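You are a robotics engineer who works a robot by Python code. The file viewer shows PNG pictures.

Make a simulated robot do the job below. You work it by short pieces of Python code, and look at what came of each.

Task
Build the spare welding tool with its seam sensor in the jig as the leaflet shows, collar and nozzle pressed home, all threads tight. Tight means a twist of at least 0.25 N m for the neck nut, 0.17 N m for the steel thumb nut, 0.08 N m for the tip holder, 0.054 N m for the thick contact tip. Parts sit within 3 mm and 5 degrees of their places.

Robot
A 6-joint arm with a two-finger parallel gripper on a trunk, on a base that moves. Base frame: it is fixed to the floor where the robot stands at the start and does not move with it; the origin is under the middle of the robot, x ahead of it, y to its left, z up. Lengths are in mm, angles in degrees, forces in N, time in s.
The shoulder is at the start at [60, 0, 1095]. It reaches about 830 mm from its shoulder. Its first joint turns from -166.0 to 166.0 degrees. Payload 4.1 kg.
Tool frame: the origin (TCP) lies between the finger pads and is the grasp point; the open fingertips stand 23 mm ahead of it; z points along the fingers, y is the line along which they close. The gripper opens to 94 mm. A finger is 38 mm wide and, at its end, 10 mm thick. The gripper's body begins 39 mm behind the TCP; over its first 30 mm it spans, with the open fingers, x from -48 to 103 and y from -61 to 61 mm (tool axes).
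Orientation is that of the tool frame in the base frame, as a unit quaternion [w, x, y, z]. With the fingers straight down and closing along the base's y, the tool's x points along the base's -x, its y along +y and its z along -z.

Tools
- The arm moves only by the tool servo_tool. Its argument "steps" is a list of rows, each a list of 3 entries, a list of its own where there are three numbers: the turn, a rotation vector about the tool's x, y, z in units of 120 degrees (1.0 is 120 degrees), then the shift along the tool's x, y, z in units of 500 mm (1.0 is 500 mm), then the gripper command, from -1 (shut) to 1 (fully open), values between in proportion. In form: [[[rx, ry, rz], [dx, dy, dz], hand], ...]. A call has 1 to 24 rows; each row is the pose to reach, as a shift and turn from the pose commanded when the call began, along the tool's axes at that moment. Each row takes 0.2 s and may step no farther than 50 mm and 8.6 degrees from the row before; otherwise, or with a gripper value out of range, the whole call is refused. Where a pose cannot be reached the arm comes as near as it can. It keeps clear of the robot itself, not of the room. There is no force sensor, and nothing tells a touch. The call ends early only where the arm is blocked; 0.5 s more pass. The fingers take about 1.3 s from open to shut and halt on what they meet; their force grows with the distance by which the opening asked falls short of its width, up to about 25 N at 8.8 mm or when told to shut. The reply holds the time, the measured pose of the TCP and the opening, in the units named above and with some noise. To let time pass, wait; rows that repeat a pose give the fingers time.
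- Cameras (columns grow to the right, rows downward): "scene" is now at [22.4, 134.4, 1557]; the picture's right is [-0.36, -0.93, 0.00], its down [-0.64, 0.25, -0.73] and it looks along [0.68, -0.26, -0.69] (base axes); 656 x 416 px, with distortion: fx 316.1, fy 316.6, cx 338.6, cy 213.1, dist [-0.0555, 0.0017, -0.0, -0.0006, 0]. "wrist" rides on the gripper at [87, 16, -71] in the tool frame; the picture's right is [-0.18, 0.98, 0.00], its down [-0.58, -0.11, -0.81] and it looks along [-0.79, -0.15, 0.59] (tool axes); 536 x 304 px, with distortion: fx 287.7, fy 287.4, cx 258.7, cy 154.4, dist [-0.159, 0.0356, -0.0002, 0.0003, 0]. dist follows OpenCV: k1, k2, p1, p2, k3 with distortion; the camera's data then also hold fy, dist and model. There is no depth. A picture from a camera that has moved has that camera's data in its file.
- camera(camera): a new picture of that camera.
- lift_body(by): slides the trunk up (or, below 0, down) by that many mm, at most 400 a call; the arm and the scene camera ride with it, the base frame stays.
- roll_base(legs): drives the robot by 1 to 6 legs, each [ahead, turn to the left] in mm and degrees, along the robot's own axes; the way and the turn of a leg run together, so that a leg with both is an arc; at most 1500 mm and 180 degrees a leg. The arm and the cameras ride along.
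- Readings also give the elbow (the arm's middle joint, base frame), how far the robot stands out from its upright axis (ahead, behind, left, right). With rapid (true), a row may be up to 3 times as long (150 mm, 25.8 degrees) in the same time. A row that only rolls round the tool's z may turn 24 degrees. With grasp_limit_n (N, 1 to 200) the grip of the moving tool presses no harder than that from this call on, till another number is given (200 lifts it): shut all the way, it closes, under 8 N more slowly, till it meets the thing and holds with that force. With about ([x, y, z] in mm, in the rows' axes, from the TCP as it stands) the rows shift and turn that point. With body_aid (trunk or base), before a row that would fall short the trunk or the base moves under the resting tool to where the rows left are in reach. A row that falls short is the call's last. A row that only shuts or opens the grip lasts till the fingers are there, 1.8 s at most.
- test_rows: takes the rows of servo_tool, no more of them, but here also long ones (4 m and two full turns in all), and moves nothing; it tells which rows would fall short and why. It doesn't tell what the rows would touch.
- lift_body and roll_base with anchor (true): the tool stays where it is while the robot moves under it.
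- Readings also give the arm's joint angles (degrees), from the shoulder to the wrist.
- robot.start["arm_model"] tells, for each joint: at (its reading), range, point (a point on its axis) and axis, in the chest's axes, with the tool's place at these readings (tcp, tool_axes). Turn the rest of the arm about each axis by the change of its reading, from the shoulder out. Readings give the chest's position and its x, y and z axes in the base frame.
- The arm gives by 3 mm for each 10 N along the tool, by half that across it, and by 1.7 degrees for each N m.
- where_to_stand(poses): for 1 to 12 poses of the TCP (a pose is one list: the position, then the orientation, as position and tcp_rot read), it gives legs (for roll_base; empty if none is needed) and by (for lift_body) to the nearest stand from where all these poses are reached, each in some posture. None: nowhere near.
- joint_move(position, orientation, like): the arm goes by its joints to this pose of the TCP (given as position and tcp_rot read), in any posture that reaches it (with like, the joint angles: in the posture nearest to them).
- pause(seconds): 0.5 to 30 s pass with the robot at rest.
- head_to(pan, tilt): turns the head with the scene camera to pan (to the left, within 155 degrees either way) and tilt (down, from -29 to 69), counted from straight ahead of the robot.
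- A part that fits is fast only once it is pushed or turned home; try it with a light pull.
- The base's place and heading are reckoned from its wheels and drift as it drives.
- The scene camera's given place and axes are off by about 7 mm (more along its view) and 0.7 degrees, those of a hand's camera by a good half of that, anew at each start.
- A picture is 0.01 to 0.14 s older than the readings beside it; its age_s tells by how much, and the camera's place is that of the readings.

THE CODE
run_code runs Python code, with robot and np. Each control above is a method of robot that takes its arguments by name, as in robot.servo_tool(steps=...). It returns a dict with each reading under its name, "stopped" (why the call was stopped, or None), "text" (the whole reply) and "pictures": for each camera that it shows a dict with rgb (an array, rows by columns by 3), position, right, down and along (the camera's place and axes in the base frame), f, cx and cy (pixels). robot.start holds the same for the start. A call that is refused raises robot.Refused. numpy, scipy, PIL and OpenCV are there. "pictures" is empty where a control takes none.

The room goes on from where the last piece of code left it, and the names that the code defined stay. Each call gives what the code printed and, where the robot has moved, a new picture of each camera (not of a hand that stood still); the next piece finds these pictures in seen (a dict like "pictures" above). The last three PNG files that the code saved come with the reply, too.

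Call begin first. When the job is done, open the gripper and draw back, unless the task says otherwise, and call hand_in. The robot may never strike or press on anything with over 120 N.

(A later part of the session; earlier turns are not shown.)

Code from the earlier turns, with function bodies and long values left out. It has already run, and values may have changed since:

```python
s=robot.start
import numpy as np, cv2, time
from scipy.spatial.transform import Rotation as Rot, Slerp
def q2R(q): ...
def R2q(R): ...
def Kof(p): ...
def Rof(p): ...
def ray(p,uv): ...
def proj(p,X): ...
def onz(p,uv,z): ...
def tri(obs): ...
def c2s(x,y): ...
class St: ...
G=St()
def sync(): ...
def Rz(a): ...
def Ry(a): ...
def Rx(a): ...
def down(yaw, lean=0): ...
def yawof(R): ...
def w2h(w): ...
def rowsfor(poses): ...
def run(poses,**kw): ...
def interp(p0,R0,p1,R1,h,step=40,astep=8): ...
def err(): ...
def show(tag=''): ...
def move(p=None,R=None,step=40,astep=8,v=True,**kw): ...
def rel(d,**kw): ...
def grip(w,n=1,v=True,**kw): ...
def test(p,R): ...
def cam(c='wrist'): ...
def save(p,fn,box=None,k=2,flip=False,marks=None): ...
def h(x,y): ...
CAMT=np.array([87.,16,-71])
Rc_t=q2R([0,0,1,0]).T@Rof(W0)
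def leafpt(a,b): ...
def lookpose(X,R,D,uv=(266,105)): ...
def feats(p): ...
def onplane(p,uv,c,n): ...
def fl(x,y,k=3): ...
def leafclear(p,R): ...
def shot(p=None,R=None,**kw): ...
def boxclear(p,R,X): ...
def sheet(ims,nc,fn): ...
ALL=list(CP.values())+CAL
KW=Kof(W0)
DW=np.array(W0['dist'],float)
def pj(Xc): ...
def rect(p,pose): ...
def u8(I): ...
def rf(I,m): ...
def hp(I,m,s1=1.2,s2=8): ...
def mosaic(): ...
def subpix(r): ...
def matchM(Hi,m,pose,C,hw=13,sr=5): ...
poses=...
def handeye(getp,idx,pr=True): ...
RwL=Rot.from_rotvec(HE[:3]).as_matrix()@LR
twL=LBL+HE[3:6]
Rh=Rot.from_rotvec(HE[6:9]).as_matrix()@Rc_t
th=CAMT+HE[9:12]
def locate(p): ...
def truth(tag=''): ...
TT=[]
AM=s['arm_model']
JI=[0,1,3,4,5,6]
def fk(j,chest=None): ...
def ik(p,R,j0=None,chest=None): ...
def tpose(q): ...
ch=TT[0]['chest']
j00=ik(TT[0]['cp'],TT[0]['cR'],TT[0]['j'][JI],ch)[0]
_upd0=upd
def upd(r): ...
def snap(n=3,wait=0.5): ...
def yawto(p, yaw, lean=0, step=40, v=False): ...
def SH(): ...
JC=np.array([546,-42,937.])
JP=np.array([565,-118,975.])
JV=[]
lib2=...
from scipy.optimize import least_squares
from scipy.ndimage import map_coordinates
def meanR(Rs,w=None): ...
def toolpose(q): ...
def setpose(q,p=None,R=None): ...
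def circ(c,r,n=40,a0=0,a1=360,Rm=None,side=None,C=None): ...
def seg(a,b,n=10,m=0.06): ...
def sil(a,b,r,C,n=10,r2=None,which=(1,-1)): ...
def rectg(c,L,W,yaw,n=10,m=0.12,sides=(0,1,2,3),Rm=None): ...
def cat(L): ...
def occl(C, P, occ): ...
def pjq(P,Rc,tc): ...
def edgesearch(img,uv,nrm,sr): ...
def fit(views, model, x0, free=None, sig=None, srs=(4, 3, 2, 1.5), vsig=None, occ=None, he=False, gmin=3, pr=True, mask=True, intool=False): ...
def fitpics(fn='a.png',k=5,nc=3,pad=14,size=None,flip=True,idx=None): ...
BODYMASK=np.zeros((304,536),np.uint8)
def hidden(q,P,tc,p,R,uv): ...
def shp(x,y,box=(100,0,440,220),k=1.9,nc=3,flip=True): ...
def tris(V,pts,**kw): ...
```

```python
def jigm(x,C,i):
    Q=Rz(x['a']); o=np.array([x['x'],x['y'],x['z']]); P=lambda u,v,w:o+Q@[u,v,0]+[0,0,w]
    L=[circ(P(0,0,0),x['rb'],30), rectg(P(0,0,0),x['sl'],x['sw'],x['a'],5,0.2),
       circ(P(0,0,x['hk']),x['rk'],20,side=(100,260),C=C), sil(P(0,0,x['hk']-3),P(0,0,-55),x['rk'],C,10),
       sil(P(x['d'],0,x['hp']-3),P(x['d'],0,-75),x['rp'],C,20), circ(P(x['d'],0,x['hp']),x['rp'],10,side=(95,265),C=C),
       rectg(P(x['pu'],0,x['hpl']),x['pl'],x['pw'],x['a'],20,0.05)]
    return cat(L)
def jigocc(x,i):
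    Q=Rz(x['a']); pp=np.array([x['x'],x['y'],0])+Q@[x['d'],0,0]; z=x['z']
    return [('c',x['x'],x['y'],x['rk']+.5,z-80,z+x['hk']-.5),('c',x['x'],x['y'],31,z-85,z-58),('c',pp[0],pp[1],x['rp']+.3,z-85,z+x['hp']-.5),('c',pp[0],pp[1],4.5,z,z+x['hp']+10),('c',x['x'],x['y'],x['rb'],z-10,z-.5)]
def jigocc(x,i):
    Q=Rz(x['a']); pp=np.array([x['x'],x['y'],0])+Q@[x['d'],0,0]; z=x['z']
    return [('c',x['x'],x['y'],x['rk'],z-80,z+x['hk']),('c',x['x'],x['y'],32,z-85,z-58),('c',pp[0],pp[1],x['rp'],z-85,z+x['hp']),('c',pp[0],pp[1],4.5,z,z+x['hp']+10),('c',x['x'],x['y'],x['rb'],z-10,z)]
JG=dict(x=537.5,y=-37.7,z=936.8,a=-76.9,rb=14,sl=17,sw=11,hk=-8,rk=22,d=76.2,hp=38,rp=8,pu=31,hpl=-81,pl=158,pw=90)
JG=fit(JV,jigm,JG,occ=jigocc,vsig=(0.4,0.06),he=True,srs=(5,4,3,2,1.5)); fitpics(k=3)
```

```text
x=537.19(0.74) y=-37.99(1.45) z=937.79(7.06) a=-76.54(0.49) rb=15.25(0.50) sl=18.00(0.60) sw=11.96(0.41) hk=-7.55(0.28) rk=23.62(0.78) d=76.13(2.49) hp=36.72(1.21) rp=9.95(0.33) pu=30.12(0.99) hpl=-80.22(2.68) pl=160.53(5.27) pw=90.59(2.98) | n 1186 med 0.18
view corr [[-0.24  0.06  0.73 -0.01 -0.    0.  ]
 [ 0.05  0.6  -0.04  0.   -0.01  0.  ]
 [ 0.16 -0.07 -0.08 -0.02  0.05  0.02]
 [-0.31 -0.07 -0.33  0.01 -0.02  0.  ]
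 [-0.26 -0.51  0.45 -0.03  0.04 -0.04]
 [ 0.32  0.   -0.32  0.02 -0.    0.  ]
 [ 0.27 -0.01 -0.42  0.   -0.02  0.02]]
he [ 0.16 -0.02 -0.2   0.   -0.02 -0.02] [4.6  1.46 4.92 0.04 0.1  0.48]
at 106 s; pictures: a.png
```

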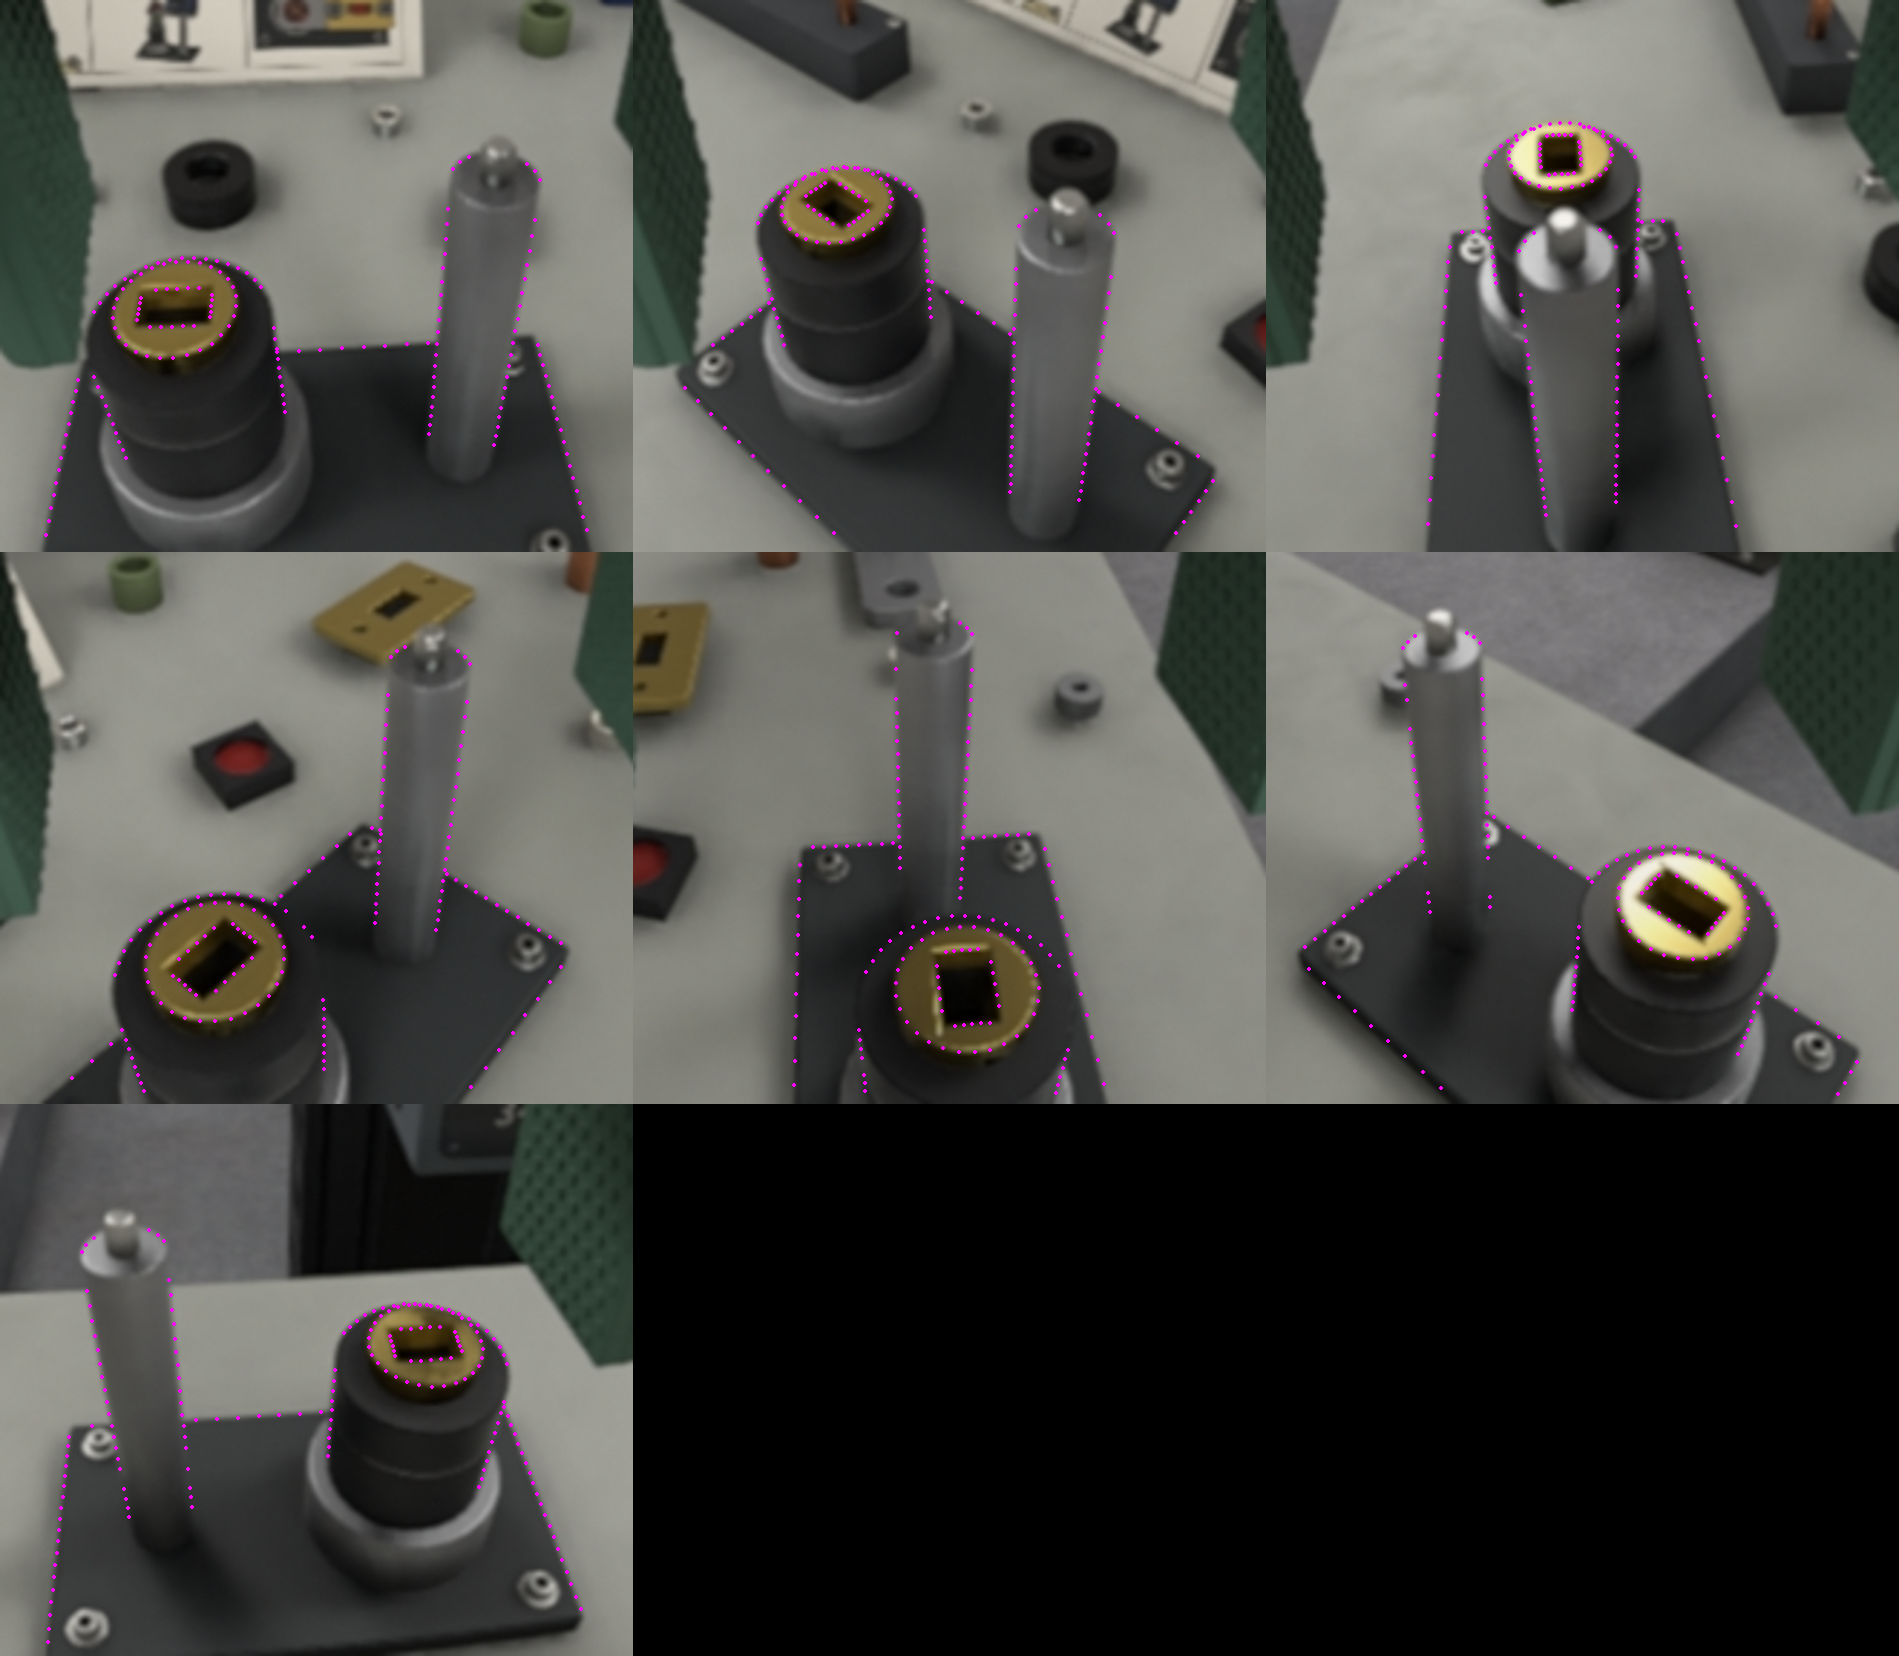

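```python
JC=np.array([JG['x'],JG['y'],JG['z']])
for yaw,p in [(-160,[640,-50,1090]),(-160,[600,-60,1015]),(-70,[500,40,1090]),(-77,[532,-15,960]),(20,[440,-100,1060]),(20,[480,-90,1010]),(110,[590,-200,1080]),(110,[560,-100,1015])]:
    if G.cp[2]<1005: move([G.cp[0],G.cp[1],1015],v=False)
    if p[2]<1005: yawto([p[0],p[1],1015],yaw); 
    yawto(p,yaw,v=True); JV.append(setpose(snap()))
JG=fit(JV,jigm,JG,occ=jigocc,vsig=(0.4,0.06),he=True,srs=(3,2,1.5)); 
yawto([560,-60,1040],20); yawto([470,110,1000],20); FV=[]
move([470,110,900],down(12,-25))
for w in [94,60,30,10,0]:
    grip(w); FV.append(snap())
sheet([save(q,None,(50,30,480,240),k=2.2) for q in FV[:4]],2,'a.png'); save(FV[4],'b.png',(150,50,400,240),k=5)
```

```text
p [ 641.   -49.2 1091.5] yaw -160.2 w 93.8 e [1.  0.8 1.5] ea [-0.04  0.23 -0.19] j [ 24.6  20.9  93.4  -0.1  65.9 148.8]
 p [ 602.   -59.8 1014.1] yaw -160.2 w 93.8 e [ 2.   0.2 -0.9] ea [-0.04  0.23 -0.19] j [ 26.9  21.  107.8  -0.1  51.4 146.5]
 p [ 499.1   37.6 1089.5] yaw -70.0 w 93.8 e [-0.9 -2.4 -0.5] ea [-0.23 -0.12 -0.05] j [ 13.9  -5.2 126.1  -0.1  58.9  69.3]
 p [532.9 -16.2 960. ] yaw -76.9 w 93.8 e [ 0.9 -1.2  0. ] ea [-0.14 -0.18  0.07] j [ 22.6  16.6 126.7  -0.3  36.6  67.7]
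 p [ 439.9 -101.3 1060. ] yaw 20.3 w 93.8 e [-0.1 -1.3  0. ] ea [-0.02  0.11  0.28] j [ 42.6  -6.  132.9  -0.1  53.2 -49.6]
 p [ 479.8  -93.  1009. ] yaw 20.0 w 93.8 e [-0.2 -3.  -1. ] ea [-0.15  0.21  0.04] j [ 37.6   5.4 130.4  -0.2  44.4 -44.4]
 p [ 590.7 -199.  1078. ] yaw 110.0 w 93.8 e [ 0.7  1.  -2. ] ea [ 0.04  0.25 -0.05] j [  44.    22.9   92.7   -0.1   64.7 -140.8]
 p [ 559.  -101.4 1012.8] yaw 109.8 w 93.8 e [-1.  -1.4 -2.2] ea [-0.03  0.16 -0.21] j [  33.9   16.8  114.1   -0.2   49.2 -130.4]
x=536.94(0.18) y=-38.41(0.18) z=938.69(4.93) a=-76.10(0.19) rb=15.16(0.06) sl=17.87(0.11) sw=11.92(0.11) hk=-7.36(0.09) rk=23.43(0.08) d=75.78(0.24) hp=36.52(0.16) rp=9.88(0.04) pu=29.95(0.11) hpl=-78.14(0.25) pl=158.45(0.48) pw=88.84(0.28) | n 2685 med 0.18
view corr [[-0.32  0.02  0.82  0.01 -0.01  0.  ]
 [-0.02  0.47  0.02  0.   -0.01  0.02]
 [ 0.08  0.16 -0.47 -0.02  0.05  0.02]
 [-0.34 -0.07 -0.16 -0.   -0.01 -0.02]
 [-0.23 -0.65  0.35 -0.06  0.06 -0.05]
 [ 0.43  0.05 -0.11  0.01 -0.01  0.02]
 [ 0.34 -0.08 -0.45  0.03 -0.01  0.01]
 [-0.24 -0.05 -0.06 -0.01  0.01  0.  ]
 [ 0.04  0.64  0.06  0.   -0.01 -0.01]
 [ 0.18 -0.07  0.16 -0.01  0.01 -0.01]
 [ 0.29 -0.11 -0.11  0.01  0.03 -0.01]
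 [ 0.06 -0.43  0.16  0.    0.   -0.02]
 [-0.15  0.29  0.25 -0.   -0.02  0.03]
 [-0.19 -0.45 -0.54 -0.07  0.04  0.01]
 [ 0.07  0.27  0.08 -0.01  0.02 -0.  ]]
he [ 0.15 -1.19  0.38  0.05 -0.25 -0.48] [0.56 0.53 4.91 0.03 0.06 0.19]
 p [471.7 108.4 899.6] yaw 11.8 w 93.8 e [ 1.7 -1.6 -0.4] ea [-0.2  -0.05 -0.19] j [  0.6  30.1 123.7   0.2  51.1   0.7]
grip p [471.6 108.4 899.8] yaw 11.8 w 93.8 e [ 1.6 -1.6 -0.2] ea [-0.19 -0.16 -0.19] j [  0.6  30.1 123.7   0.2  51.    0.6]
grip p [471.6 108.5 899.8] yaw 11.9 w 60.1 e [ 1.6 -1.5 -0.2] ea [-0.19  0.06 -0.09] j [  0.6  30.2 123.6   0.2  51.3   0.6]
grip p [471.6 108.5 899.7] yaw 11.9 w 29.9 e [ 1.6 -1.5 -0.3] ea [-0.19  0.06 -0.09] j [  0.6  30.2 123.6   0.2  51.3   0.6]
grip p [471.6 108.5 899.6] yaw 11.9 w 10.1 e [ 1.6 -1.5 -0.4] ea [-0.19  0.06 -0.09] j [  0.5  30.2 123.6   0.2  51.3   0.6]
grip p [471.5 108.6 899.5] yaw 11.9 w 0.0 e [ 1.5 -1.4 -0.5] ea [-0.19  0.06 -0.09] j [  0.5  30.2 123.6   0.2  51.3   0.6]
at 137 s; pictures: scene, wrist, a.png, b.png
```

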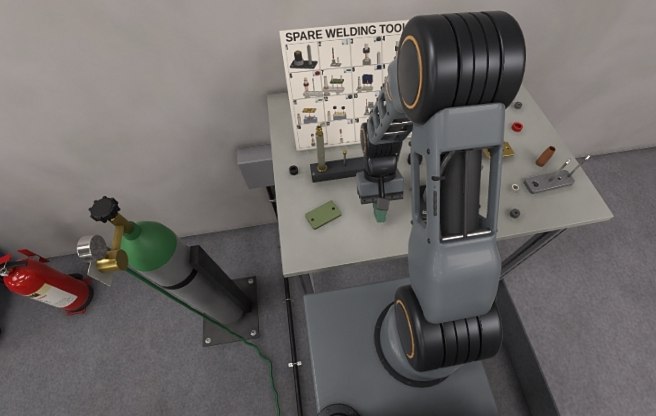

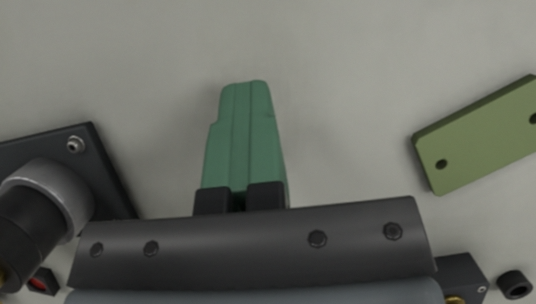

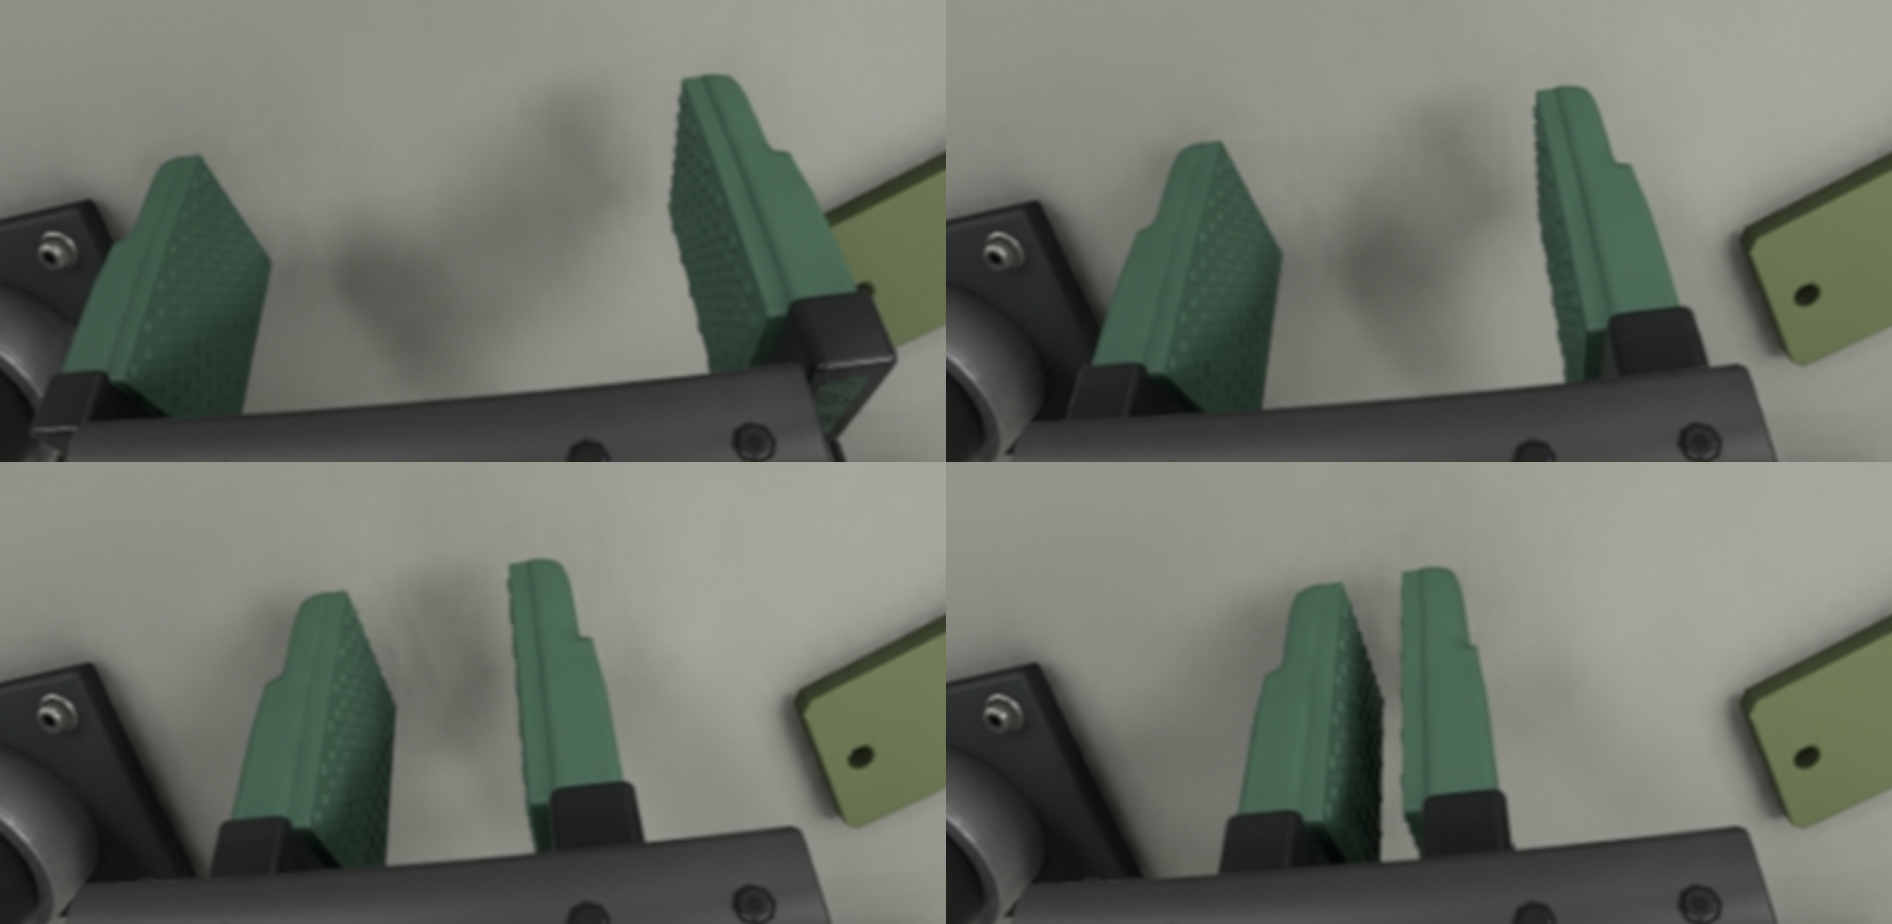

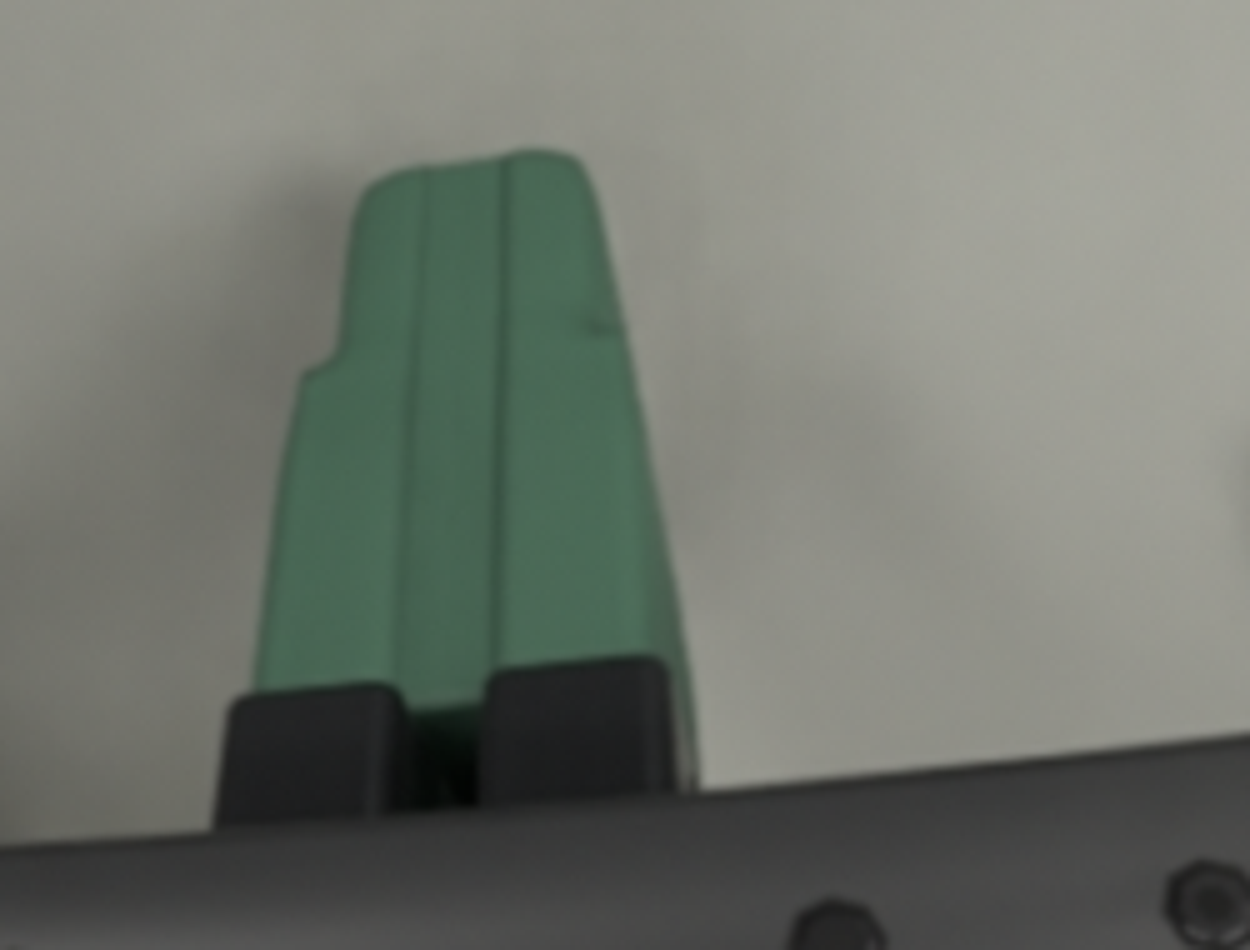

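```python
he1=G.fit['he'].copy(); Rh0,th0=Rh.copy(),th.copy()
def finm(x,C,i):
    w=FV[i]['w']; L=[]
    for s_ in (-1,1):
        y=s_*(w/2+x['g'])+x['y']; xn=x['x']+x['hw']; xf=x['x']-x['hw']; zt=x['z']
        L.append(seg([xn,y+s_*1,zt],[xn,y+s_*5,zt],5))
        if (s_==-1 and w>5) or w>50:
            L.append(seg([xn,y,zt],[xf,y,zt],20)); 
            if w>20: L.append(seg([xf,y,zt],[xf,y,zt-22],14))
        elif w>5: L.append(seg([xn,y,zt],[xn,y,zt-25],14))
    return cat(L)
print('leaflet he',th)
Rh=Rot.from_rotvec(np.radians(he1[3:])).as_matrix()@Rh0; th=th0+he1[:3]; print('jig he',th, Rot.from_matrix(Rh@Rc_t.T).as_rotvec(degrees=True))
FM=fit(FV,finm,dict(x=0,y=0,z=23,hw=19,g=0),intool=True,mask=False,srs=(5,4,3,2,1.5)); fitpics(k=3,nc=2,flip=False,idx=[0,1,2,3])
FM2=fit(FV,finm,FM,free=['hw','g'],he=True,intool=True,mask=False,srs=(2,1.5))
```

```text
leaflet he [ 93.41  20.16 -72.2 ]
jig he [ 93.56  18.98 -71.82] [-0.38 -0.01 -0.36]
x=0.30(0.14) y=-0.55(0.04) z=22.10(0.14) hw=18.77(0.07) g=0.49(0.05) | n 268 med 0.22
hw=18.49(0.08) g=0.53(0.05) | n 268 med 0.17
he [-0.53  0.84 -0.35  0.03  0.15  0.46] [0.44 0.24 0.49 0.09 0.29 0.07]
at 137 s; pictures: a.png
```

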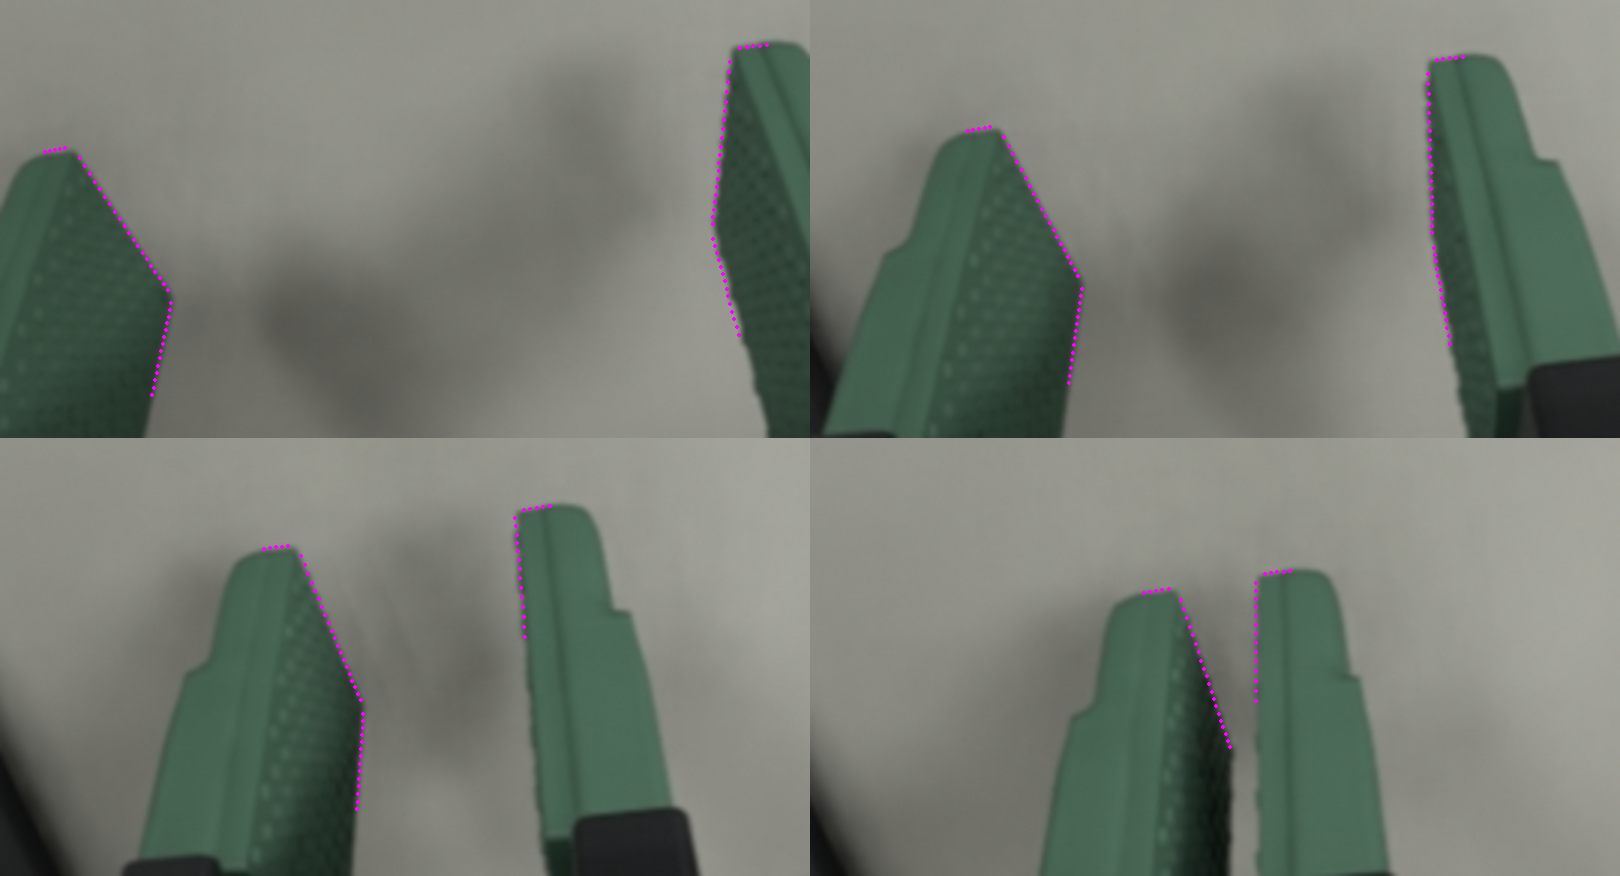

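```python
lib2=lib2.replace("G.fit=dict(z=z,","G.fit=dict(cov=np.linalg.inv(s_.jac.T@s_.jac),z=z,"); open('lib2.py','w').write(lib2); exec(lib2)
Rh,th=Rh0.copy(),th0.copy()
Pri=np.diag(1/np.array([5,5,5,.5,.5,.5])**2)
fit(JV,jigm,JG,occ=jigocc,vsig=(0.4,0.06),he=True,srs=(3,2,1.5),pr=False); h1=G.fit['he'].copy(); I1=np.linalg.inv(G.fit['cov'][-6:,-6:])
fit(FV,finm,dict(x=0,y=0,z=22.6,hw=18.7,g=0.5),free=['hw','g','z','x'],sig=dict(z=0.4,x=0.15),he=True,intool=True,mask=False,srs=(3,2,1.5)); h2=G.fit['he'].copy(); I2=np.linalg.inv(G.fit['cov'][-6:,-6:])
def g(x):
    Rw=Rot.from_rotvec(x[:3]).as_matrix()@RwL; tw=twL+x[3:6]; Rh_=Rot.from_rotvec(np.radians(x[10:13])).as_matrix()@Rh; th_=th+x[7:10]; o=[]
    for q in ALL:
        q['rawpos']=np.array(q['position']); q['rawR']=Rof(q); p_,R_=toolpose(q); Rc,tc=q['lpose']; Rt=Rw@Rc@Rh_.T; pt=tw+Rw@tc*(1+x[6])-Rt@th_
        o.append(np.r_[(pt-p_)/0.45,Rot.from_matrix(Rt@R_.T).as_rotvec(degrees=True)/0.06])
    return np.ravel(o)
s_=least_squares(g,np.zeros(13)); h3=s_.x[7:]; I3=np.linalg.inv(np.linalg.inv(s_.jac.T@s_.jac)[7:,7:]); print(h1,h2,h3,np.sqrt(np.diag(np.linalg.inv(I3))))
It=I1+I2*0.3+I3; hh_=np.linalg.solve(It,I1@h1+0.3*I2@h2+I3@h3); print(hh_,np.sqrt(np.diag(np.linalg.inv(It))))
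Rh=Rot.from_rotvec(np.radians(hh_[3:])).as_matrix()@Rh0; th=th0+hh_[:3]; print(th)
FM=fit(FV,finm,dict(x=0,y=0,z=23,hw=19,g=0),intool=True,mask=False,srs=(3,2,1.5))
for q in JV: setpose(q)
JG=fit(JV,jigm,JG,occ=jigocc,vsig=(0.4,0.06),srs=(3,2,1.5),pr=False); print({k:round(v,2) for k,v in JG.items()})
# forward kinematics calibration
def fkc(J,chp,cha,z):
    J=np.atleast_2d(J); N=len(J); Rr=np.tile(np.eye(3),(N,1,1)); t=np.zeros((N,3))
    for n_,i in enumerate(JI):
        a=np.array(AM['axis'][i])+z[6*n_:6*n_+3]/300; a=a/np.linalg.norm(a); pt=np.array(AM['point'][i])+z[6*n_+3:6*n_+6]
        Q=Rot.from_rotvec(a*np.radians(J[:,n_]-AM['at'][i])[:,None]).as_matrix(); t=t+np.einsum('nij,nj->ni',Rr,pt-Q@pt); Rr=Rr@Q
    p=Rr@(np.array(AM['tcp'])+z[36:39])+t; Rt=Rr@Rot.from_rotvec(z[39:42]/300).as_matrix()@Rot.from_matrix(np.array(AM['tool_axes']).T).as_matrix()
    Cc=Rot.from_matrix(np.transpose(np.array(cha).reshape(N,3,3),(0,2,1))).as_matrix(); return np.array(chp).reshape(N,3)+np.einsum('nij,nj->ni',Cc,p),Cc@Rt
def fkdata():
    D=[];last=None
    for e in G.log:
        if last is not None and np.abs(e[2]-last).max()<0.35: D[-1]=e
        else: D.append(e)
        last=e[2]
    return D
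D=fkdata()+[(0,q['j'][JI],q['tp'],q['tR'],np.array(ch[0]),np.array(ch[1])) for q in ALL]
def fkfit(D):
    J=np.array([d[1] for d in D]);P=np.array([d[2] for d in D]);Rr=np.array([d[3] for d in D]);cp_=np.array([d[4] for d in D]);ca=np.array([d[5] for d in D])
    def f(z):
        p,R=fkc(J,cp_,ca,z); return np.r_[((p-P)/.55).ravel(),(Rot.from_matrix(R@Rr.transpose(0,2,1)).as_rotvec(degrees=True)/.08).ravel(),z/1.5]
    z=least_squares(f,np.zeros(42),loss='soft_l1',f_scale=2).x; N=len(D)
    for zz in (0*z,z): r=f(zz); print(N,r[:3*N].reshape(N,3).mean(0)*.55,r[:3*N].reshape(N,3).std(0)*.55,r[3*N:6*N].reshape(N,3).std(0)*.08)
    return z
ZFK=fkfit(D); print(ZFK)
cams=G.fit['cams']
for nm,fn in [('tcp',lambda q:(q['tp'],q['tR'])),('avg',toolpose),('fk',lambda q:[a[0] for a in fkc(q['j'][JI],*q['chest'],ZFK)])]:
    e=np.array([fn(q)[0]-c[2] for q,c in zip(JV,cams)]); print(nm,e.mean(0),e.std(0))
    e=np.array([fn(q)[0]-tpose(q)[0] for q in TT if q.update(rawpos=np.array(q['position']),rawR=Rof(q)) is None]); print('   ',e.std(0))
```

```text
hw=18.47(0.07) g=0.53(0.05) z=22.60(0.40) x=0.00(0.15) | n 268 med 0.17
he [-0.86  0.27  0.35  0.09  0.01  0.01] [0.46 0.24 0.63 0.09 0.29 0.07]
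[ 0.17 -1.18  0.35  0.05 -0.25 -0.48] [-0.86  0.27  0.35  0.09  0.01  0.01] [ 0.02  0.03  0.03  0.03 -0.03 -0.  ] [0.29 0.31 0.41 0.03 0.03 0.04]
[-0.27  0.15  0.13  0.03 -0.09 -0.01] [0.21 0.09 0.36 0.02 0.03 0.03]
[ 93.13  20.31 -72.07]
x=0.41(0.14) y=0.01(0.04) z=22.26(0.15) hw=18.47(0.06) g=0.53(0.05) | n 268 med 0.17
{'x': np.float64(537.25), 'y': np.float64(-38.26), 'z': np.float64(938.31), 'a': np.float64(-76.57), 'rb': np.float64(15.18), 'sl': np.float64(17.89), 'sw': np.float64(11.93), 'hk': np.float64(-7.43), 'rk': np.float64(23.47), 'd': np.float64(75.87), 'hp': np.float64(36.63), 'rp': np.float64(9.9), 'pu': np.float64(29.95), 'hpl': np.float64(-78.55), 'pl': np.float64(158.82), 'pw': np.float64(89.02)}
57 [-0.27  0.17  0.32] [0.69 0.61 0.76] [0.08 0.08 0.07]
57 [-0.01 -0.01  0.  ] [0.66 0.57 0.64] [0.08 0.08 0.07]
[-0.17 -0.19  0.    0.53  0.42 -0.   -0.13  0.1   0.4   0.37 -0.28 -0.78  0.37 -0.28  0.23  1.01 -0.75 -0.5   0.1   0.17 -0.09 -0.7  -0.77 -0.34  0.54 -0.41  0.26  0.8  -0.59 -0.91  0.17  0.23  0.
  0.06 -0.22 -0.    0.09 -0.4   0.22  0.24 -0.22 -0.05]
tcp [0.21 0.4  0.15] [0.49 0.51 0.51]
    [0.64 0.76 0.46]
avg [ 0. -0. -0.] [0.31 0.36 0.32]
    [0.43 0.43 0.31]
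fk [ 0.26  0.41 -0.13] [0.33 0.32 0.35]
    [0.11 0.15 0.36]
at 137 s; pictures: none, as the robot has not moved
```

```python
def toolpose(q):
    Rc=q['rawR']@Rc_t.T; pc=q['rawpos']-Rc@CAMT
    if 'chest' not in q: return (pc+q['tp'])/2, meanR([Rc,q['tR']],[3,1])
    pf,Rf=[a[0] for a in fkc(q['j'][JI],*q['chest'],ZFK)]
    return 0.5*pf+0.25*(pc+q['tp']), meanR([Rc,q['tR'],Rf],[3,1,3])
_snap=snap
def snap(n=3,wait=0.5): return setpose(_snap(n,wait))
grip(94,v=False)
move([470,110,1100],down(12,0))
yawto([450,200,1200],-77,v=True)
r=upd(robot.head_to(pan=0,tilt=35))
hs=cam('scene'); hs['P']=G.p.copy(); hs['Rt']=G.R.copy()
g_=np.array([[x,0,z] for x in range(-60,121,20) for z in range(-260,41,20)],float)
uv=proj(hs,G.p+g_@G.R.T); lo=uv.min(0)-20; hi=uv.max(0)+20
save(hs,'a.png',(lo[0],lo[1],hi[0],hi[1]),k=4,marks=uv); print(hs['position'],G.R.T@(hs['position']-G.p))
```

```text
p [ 467.9  108.3 1100.7] yaw 11.9 w 93.6 e [-2.1 -1.7  0.7] ea [ 0.   -0.   -0.07] j [  0.1 -10.3 129.1  -0.1  61.2   1.2]
 p [ 449.4  197.5 1199.1] yaw -77.1 w 93.6 e [-0.6 -2.5 -0.9] ea [-0.21 -0.27 -0.09] j [-17.5 -12.  113.6  -0.3  78.3 107.9]
[ 121.   199.  1570.6] [  75.02 -317.94 -373.03]
at 144 s; pictures: scene, wrist, a.png
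```

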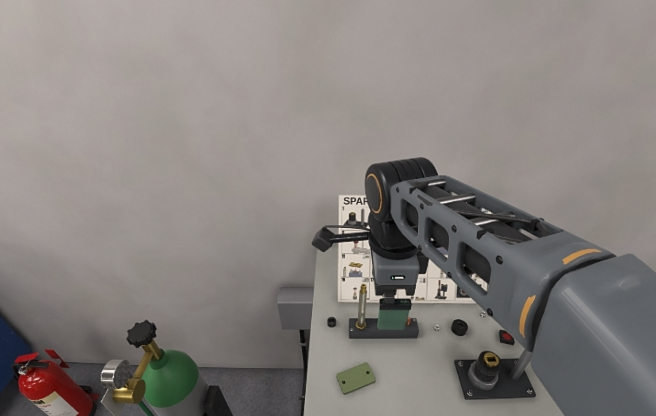

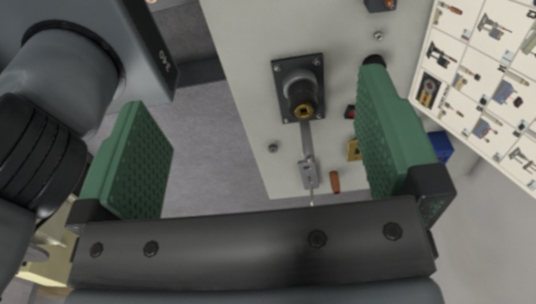

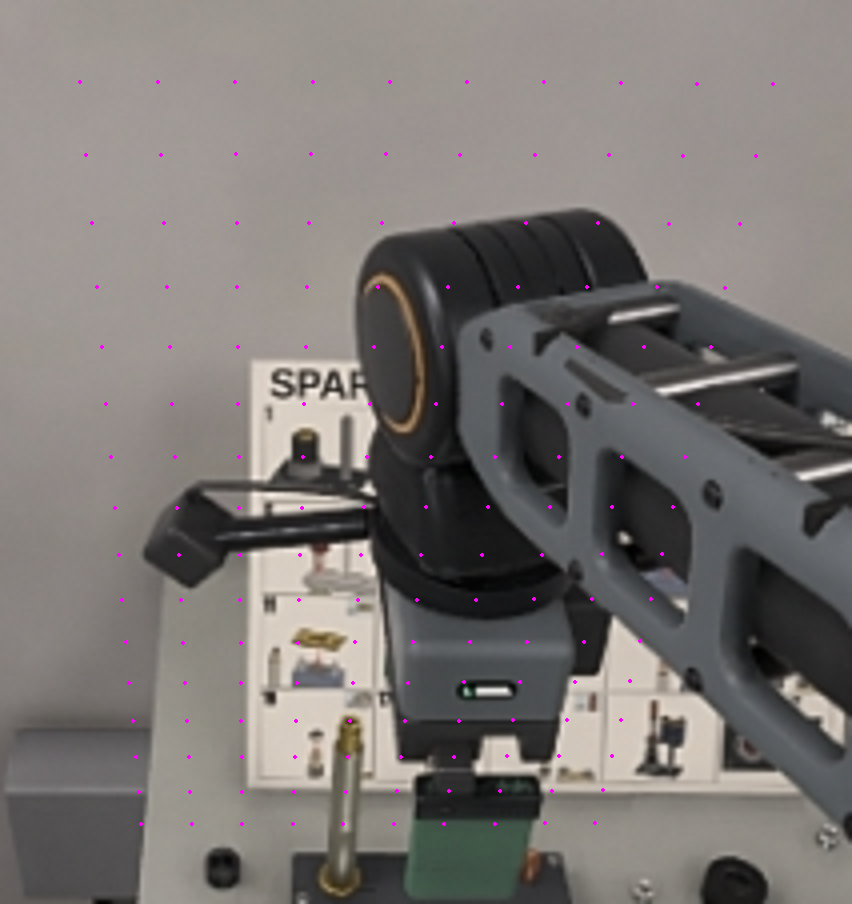

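```python
Rv=down(-77)@Rx(0)
Rv=Rot.from_rotvec(np.radians(33)*np.array([-0.2215,0.975,0])).as_matrix()@down(-70)
pv=np.array([400,215,1200.]); print(test(pv,Rv)); move(pv,Rv)
r=upd(robot.head_to(pan=0,tilt=45))
hs=cam('scene')
g_=np.array([[x,0,z] for x in range(-60,121,20) for z in range(-200,41,20)],float)
uv=proj(hs,G.p+g_@G.R.T); lo=uv.min(0)-20; hi=uv.max(0)+20
save(hs,'a.png',(lo[0],lo[1],hi[0],hi[1]),k=5,marks=uv); print(hs['position'],G.R.T@(hs['position']-G.p))
move([450,200,1200],down(-77)); r=upd(robot.head_to(pan=-15,tilt=55))
```

```text
every row is in reach
 p [ 401.3  213.1 1200. ] yaw -68.7 w 93.6 e [ 1.3 -1.9  0. ] ea [-0.06 -0.19  0.07] j [-18.6  -0.9 107.   10.4 105.  101.6]
[ 113.6  197.3 1554.6] [ 101.64 -421.54 -144.23]
 p [ 451.4  199.2 1199.2] yaw -76.8 w 93.6 e [ 1.4 -0.8 -0.8] ea [-0.09  0.07  0.16] j [-17.1 -11.4 113.1  -0.1  78.5 107.1]
at 150 s; pictures: scene, wrist, a.png
```

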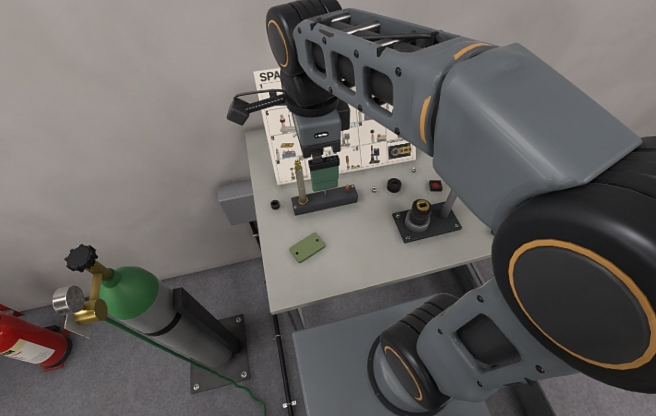

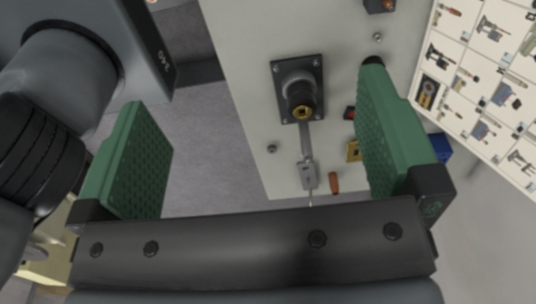

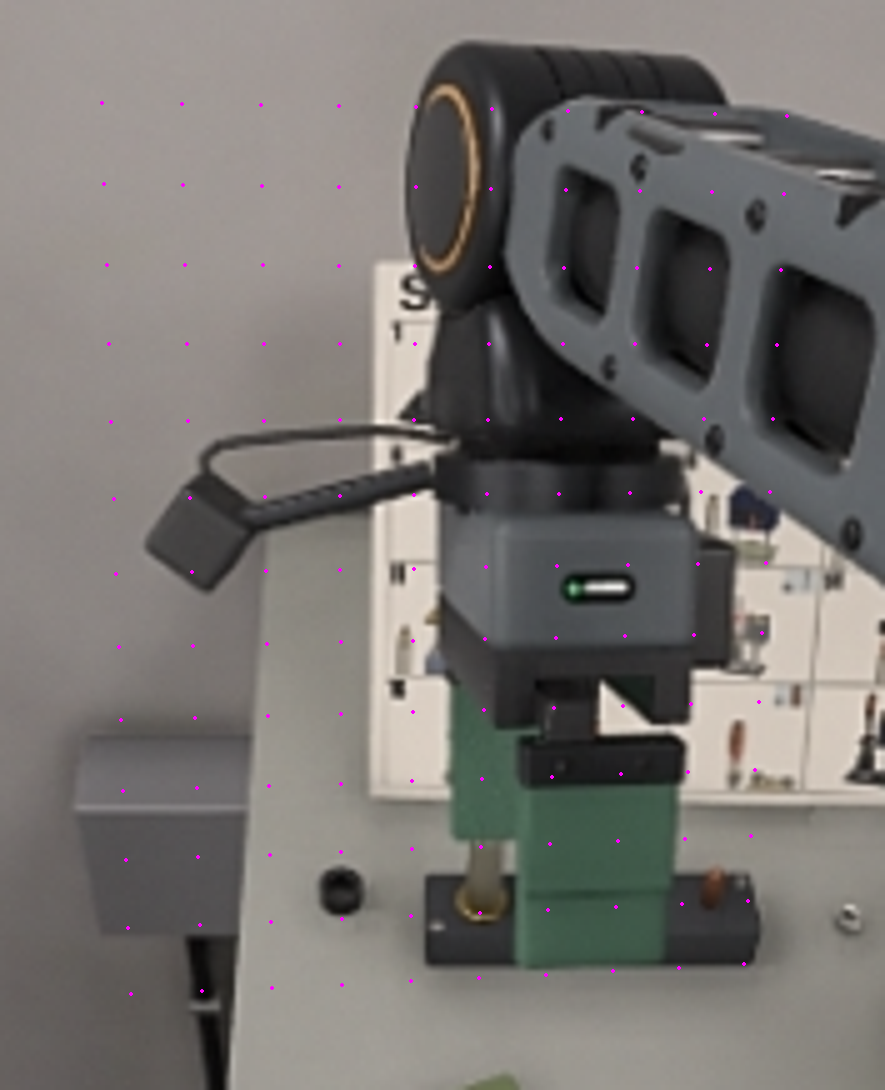

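```python
lib3 = r'''
def boxpts(lo,hi,sp=4):
    g=[np.linspace(a,b,max(2,int(np.ceil((b-a)/sp))+1)) for a,b in zip(lo,hi)]; P=np.stack(np.meshgrid(*g,indexing='ij'),-1).reshape(-1,3)
    return P[((P==np.array(lo,float))|(P==np.array(hi,float))).any(1)]
_a=np.radians(np.arange(0,360,10))
BODYP=np.concatenate([boxpts((-25,-57,-92),(25,57,-39)),boxpts((-48,-20,-95),(-25,20,-58)),boxpts((88,5,-100),(120,36,-64)),boxpts((30,0,-112),(90,25,-80))]+[np.c_[np.cos(_a)*r_,np.sin(_a)*r_,0*_a+z_] for z_,r_ in [(-100,35),(-110,38),(-120,38),(-130,38),(-140,45),(-150,50),(-160,52),(-177,54),(-195,52),(-210,45)]])
def fingerpts(w):
    P=np.concatenate([boxpts((-19,w/2,5),(19,w/2+10,23),3),boxpts((-19,w/2,-22),(19,w/2+14.5,5),3),boxpts((-20,w/2+3,-39),(20,w/2+16,-20))]); return np.r_[P,P*[1,-1,1]]
def sdf(o,P):
    if o[0]=='c':
        _,x,y,r,z0,z1=o; a=np.hypot(P[:,0]-x,P[:,1]-y)-r; b=np.maximum(z0-P[:,2],P[:,2]-z1); return np.hypot(np.maximum(a,0),np.maximum(b,0))+np.minimum(np.maximum(a,b),0)
    _,c,Rb,hf=o; d=np.abs((P-c)@Rb)-hf; return np.linalg.norm(np.maximum(d,0),axis=1)+np.minimum(d.max(1),0)
WORLD={}
def clear(p,R,w=None,skip=(),top=3,extra=None):
    w=G.w if w is None else w; P=np.r_[BODYP,fingerpts(w)]
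    if extra is not None: P=np.r_[P,extra]
    P=P@R.T+p; o=[]
    for k,v in WORLD.items():
        if k in skip: continue
        if sdf(v,p[None])[0]>330: continue
        o.append((round(float(sdf(v,P).min()),1),k))
    return sorted(o)[:top]
def pathclear(poses,w=None,skip=(),extra=None):
    m=(999,'')
    for i,(p,R,h) in enumerate(poses):
        c=clear(np.array(p,float),R,w,skip,1,extra)
        if c and c[0][0]<m[0]: m=c[0]+(i,)
    return m
def yawpath(p,yaw,lean=0,step=40,p0=None,R0=None):
    p0=G.cp if p0 is None else p0; R0=G.cR if R0 is None else R0
    y0=yawof(R0); arm=lambda P:np.degrees(np.arctan2(P[1]-SH()[1],P[0]-SH()[0]))
    p=p0 if p is None else np.array(p,float)
    a0=arm(p0); y0=a0+(y0-a0+180)%360-180; a1=arm(p); y1=a1+(yaw-a1+180)%360-180
    Q=Rz(-y0)@R0; l0=np.degrees(np.arctan2(Q[0,2],-Q[2,2])); E=Rot.from_matrix(down(y0,l0).T@R0).as_rotvec()
    same=np.linalg.norm(p-p0)<0.01 and abs(l0-lean)<0.01 and np.linalg.norm(E)<1e-3
    n=max(1,int(np.ceil(max(np.linalg.norm(p-p0)/step,(np.hypot(y1-y0,lean-l0)+np.degrees(np.linalg.norm(E)))/(20 if same and lean==0 else 8)))))
    return [(p0+(p-p0)*k/n,down(y0+(y1-y0)*k/n,l0+(lean-l0)*k/n)@Rot.from_rotvec(E*(1-k/n)).as_matrix(),G.hand) for k in range(1,n+1)]
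def dense(poses,p0=None,R0=None):
    o=[]; p0=G.cp if p0 is None else p0; R0=G.cR if R0 is None else R0
    for p,R,h in poses: o+=interp(p0,R0,p,R,h,12,4.1); p0,R0=p,R
    return o
class Unsafe(Exception): pass
def go(p,yaw,lean=0,minc=8,skip=(),step=40,v=False,via=None,extra=None):
    pa=yawpath(p,yaw,lean,step)
    if via is not None:
        a=yawpath([G.cp[0],G.cp[1],max(via,G.cp[2])],yawof(G.cR),leanof(G.cR),step); b=yawpath([p[0],p[1],max(via,p[2])],yaw,lean,step,*a[-1][:2]); pa=a+b+yawpath(p,yaw,lean,step,*b[-1][:2])
    c=pathclear(dense(pa),skip=skip,extra=extra)
    if c[0]<minc: raise Unsafe(str(c))
    j=G.j[JI].astype(float)
    for P_,R_,_ in pa[::2]+pa[-1:]:
        j,e=ik(P_,R_,j)
        if e>1 or (j<JLO+1).any() or (j>JHI-1).any(): raise Unsafe('reach %s %s'%(j,e))
    r=run(pa)
    if v: show('clr %s'%(c,))
    return r
def leanof(R):
    Q=Rz(-yawof(R))@R; return np.degrees(np.arctan2(Q[0,2],-Q[2,2]))
JLO=np.array([AM['range'][i][0] for i in JI]);JHI=np.array([AM['range'][i][1] for i in JI])
def lookpose(X,R,D,uv=(266,105)):
    n=cv2.undistortPoints(np.array([[uv]],float),KW,DW)[0,0]; d=Rh@np.array([n[0],n[1],1]); d/=np.linalg.norm(d)
    return np.array(X)-R@(d*D+th)
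def look(X,yaw,D=160,lean=0,uv=(262,80),**kw):
    go(lookpose(X,down(yaw,lean),D,uv),yaw,lean,**kw); return snap()
def crops(V,X,hw=(45,45),k=5,nc=3,fn='a.png',flip=True,marks=None):
    ims=[];bx=[]
    for q in V:
        c=np.round(np.clip(proj(q,X)[0],hw,np.array([536,304])-hw)); b=(c[0]-hw[0],c[1]-hw[1],c[0]+hw[0],c[1]+hw[1]); bx.append(b)
        ims.append(save(q,None,b,k=k,flip=flip,marks=None if marks is None else proj(q,marks)))
    sheet(ims,min(nc,len(ims)),fn); G.cr=(V,bx,k,min(nc,len(ims)),flip,ims[0].size)
def cpx(x,y,cr=None):
    V,bx,k,nc,flip,(w,hh)=cr or G.cr; i=int(y//hh)*nc+int(x//w); x%=w;y%=hh
    if flip: x=w-1-x;y=hh-1-y
    return V[i],(bx[i][0]+(x+.5)/k-.5,bx[i][1]+(y+.5)/k-.5)
def ctri(pts,cr=None): return tri([cpx(x,y,cr) for x,y in pts])
'''
open('lib3.py','w').write(lib3); exec(lib3)
TZ=851.
def setjig():
    x=JG; Q=Rz(x['a']); o=np.array([x['x'],x['y'],0]); pp=o+Q@[x['d'],0,0]; z=x['z']
    WORLD.update(body=('c',x['x'],x['y'],24,z-80,z-7.4),brass=('c',x['x'],x['y'],15.3,z-10,z),holder=('c',x['x'],x['y'],33,z-85,z-55),post=('c',pp[0],pp[1],10,z-85,z+37),pin=('c',pp[0],pp[1],4,z,z+47),plate=('b',o+Q@[30,0,0]+[0,0,z-82],Q,np.array([80,45,7.])))
setjig()
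WORLD['table']=('b',Rz(12.8)@np.array([700,-196,TZ-15]),Rz(12.8),np.array([312,432,15.]))
WORLD['leaflet']=('b',twL+RwL@np.array([210,148,-40]),RwL,np.array([213,152,42.]))
WORLD['neck']=('c',608,250,12,870,1030);WORLD['liner']=('c',622,191,7,870,940);WORLD['tip']=('c',636,133,7,870,905)
WORLD['rack']=('b',np.array([621,191,865.]),Rz(12.8),np.array([24,95,16.]))
for k,(x,y,r_,hh) in dict(ins=(618,325,14,16),gplate=(488,236,50,8),nnut=(672,-3,22,22),sp1=(663,53,9,10),sp2=(738,-73,9,10),filt=(675,-126,22,12),gold=(720,-245,48,14),sensor=(920,-226,50,55),nozzle=(682,-362,14,65),bracket=(612,-350,70,100),tn1=(515,-249,13,16),diff=(594,-267,11,14),red=(818,-327,15,14),tn2=(910,-350,13,16),sleeve=(820,-146,15,26),holder2=(995,-70,10,30)).items(): WORLD[k]=('c',x,y,r_,TZ,TZ+hh)
go([470,200,1100],20,v=True)
NB=np.array([609,250,880.])
NV=[look(NB+[0,0,10],20,170,minc=10)]
NV.append(look(NB+[0,0,10],70,170,minc=10))
NV.append(look(NB+[0,0,10],-35,170,via=980,minc=10))
crops(NV,NB+[0,0,20],hw=(70,75),k=4.4)
```

```text
clr (129.7, 'neck', 17) p [ 470.6  200.1 1099.6] yaw 20.1 w 93.6 e [ 0.6  0.1 -0.4] ea [-0.15  0.21  0.15] j [-15.6  -3.6 122.7  -0.1  61.1   8.6]
Traceback (most recent call last):
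  File "code28", line 90, in <module>
    NV=[look(NB+[0,0,10],20,170,minc=10)]
        ~~~~^^^^^^^^^^^^^^^^^^^^^^^^^^^^
Unsafe: (-10.4, 'neck', 15)
at 153 s; pictures: scene, wrist
```

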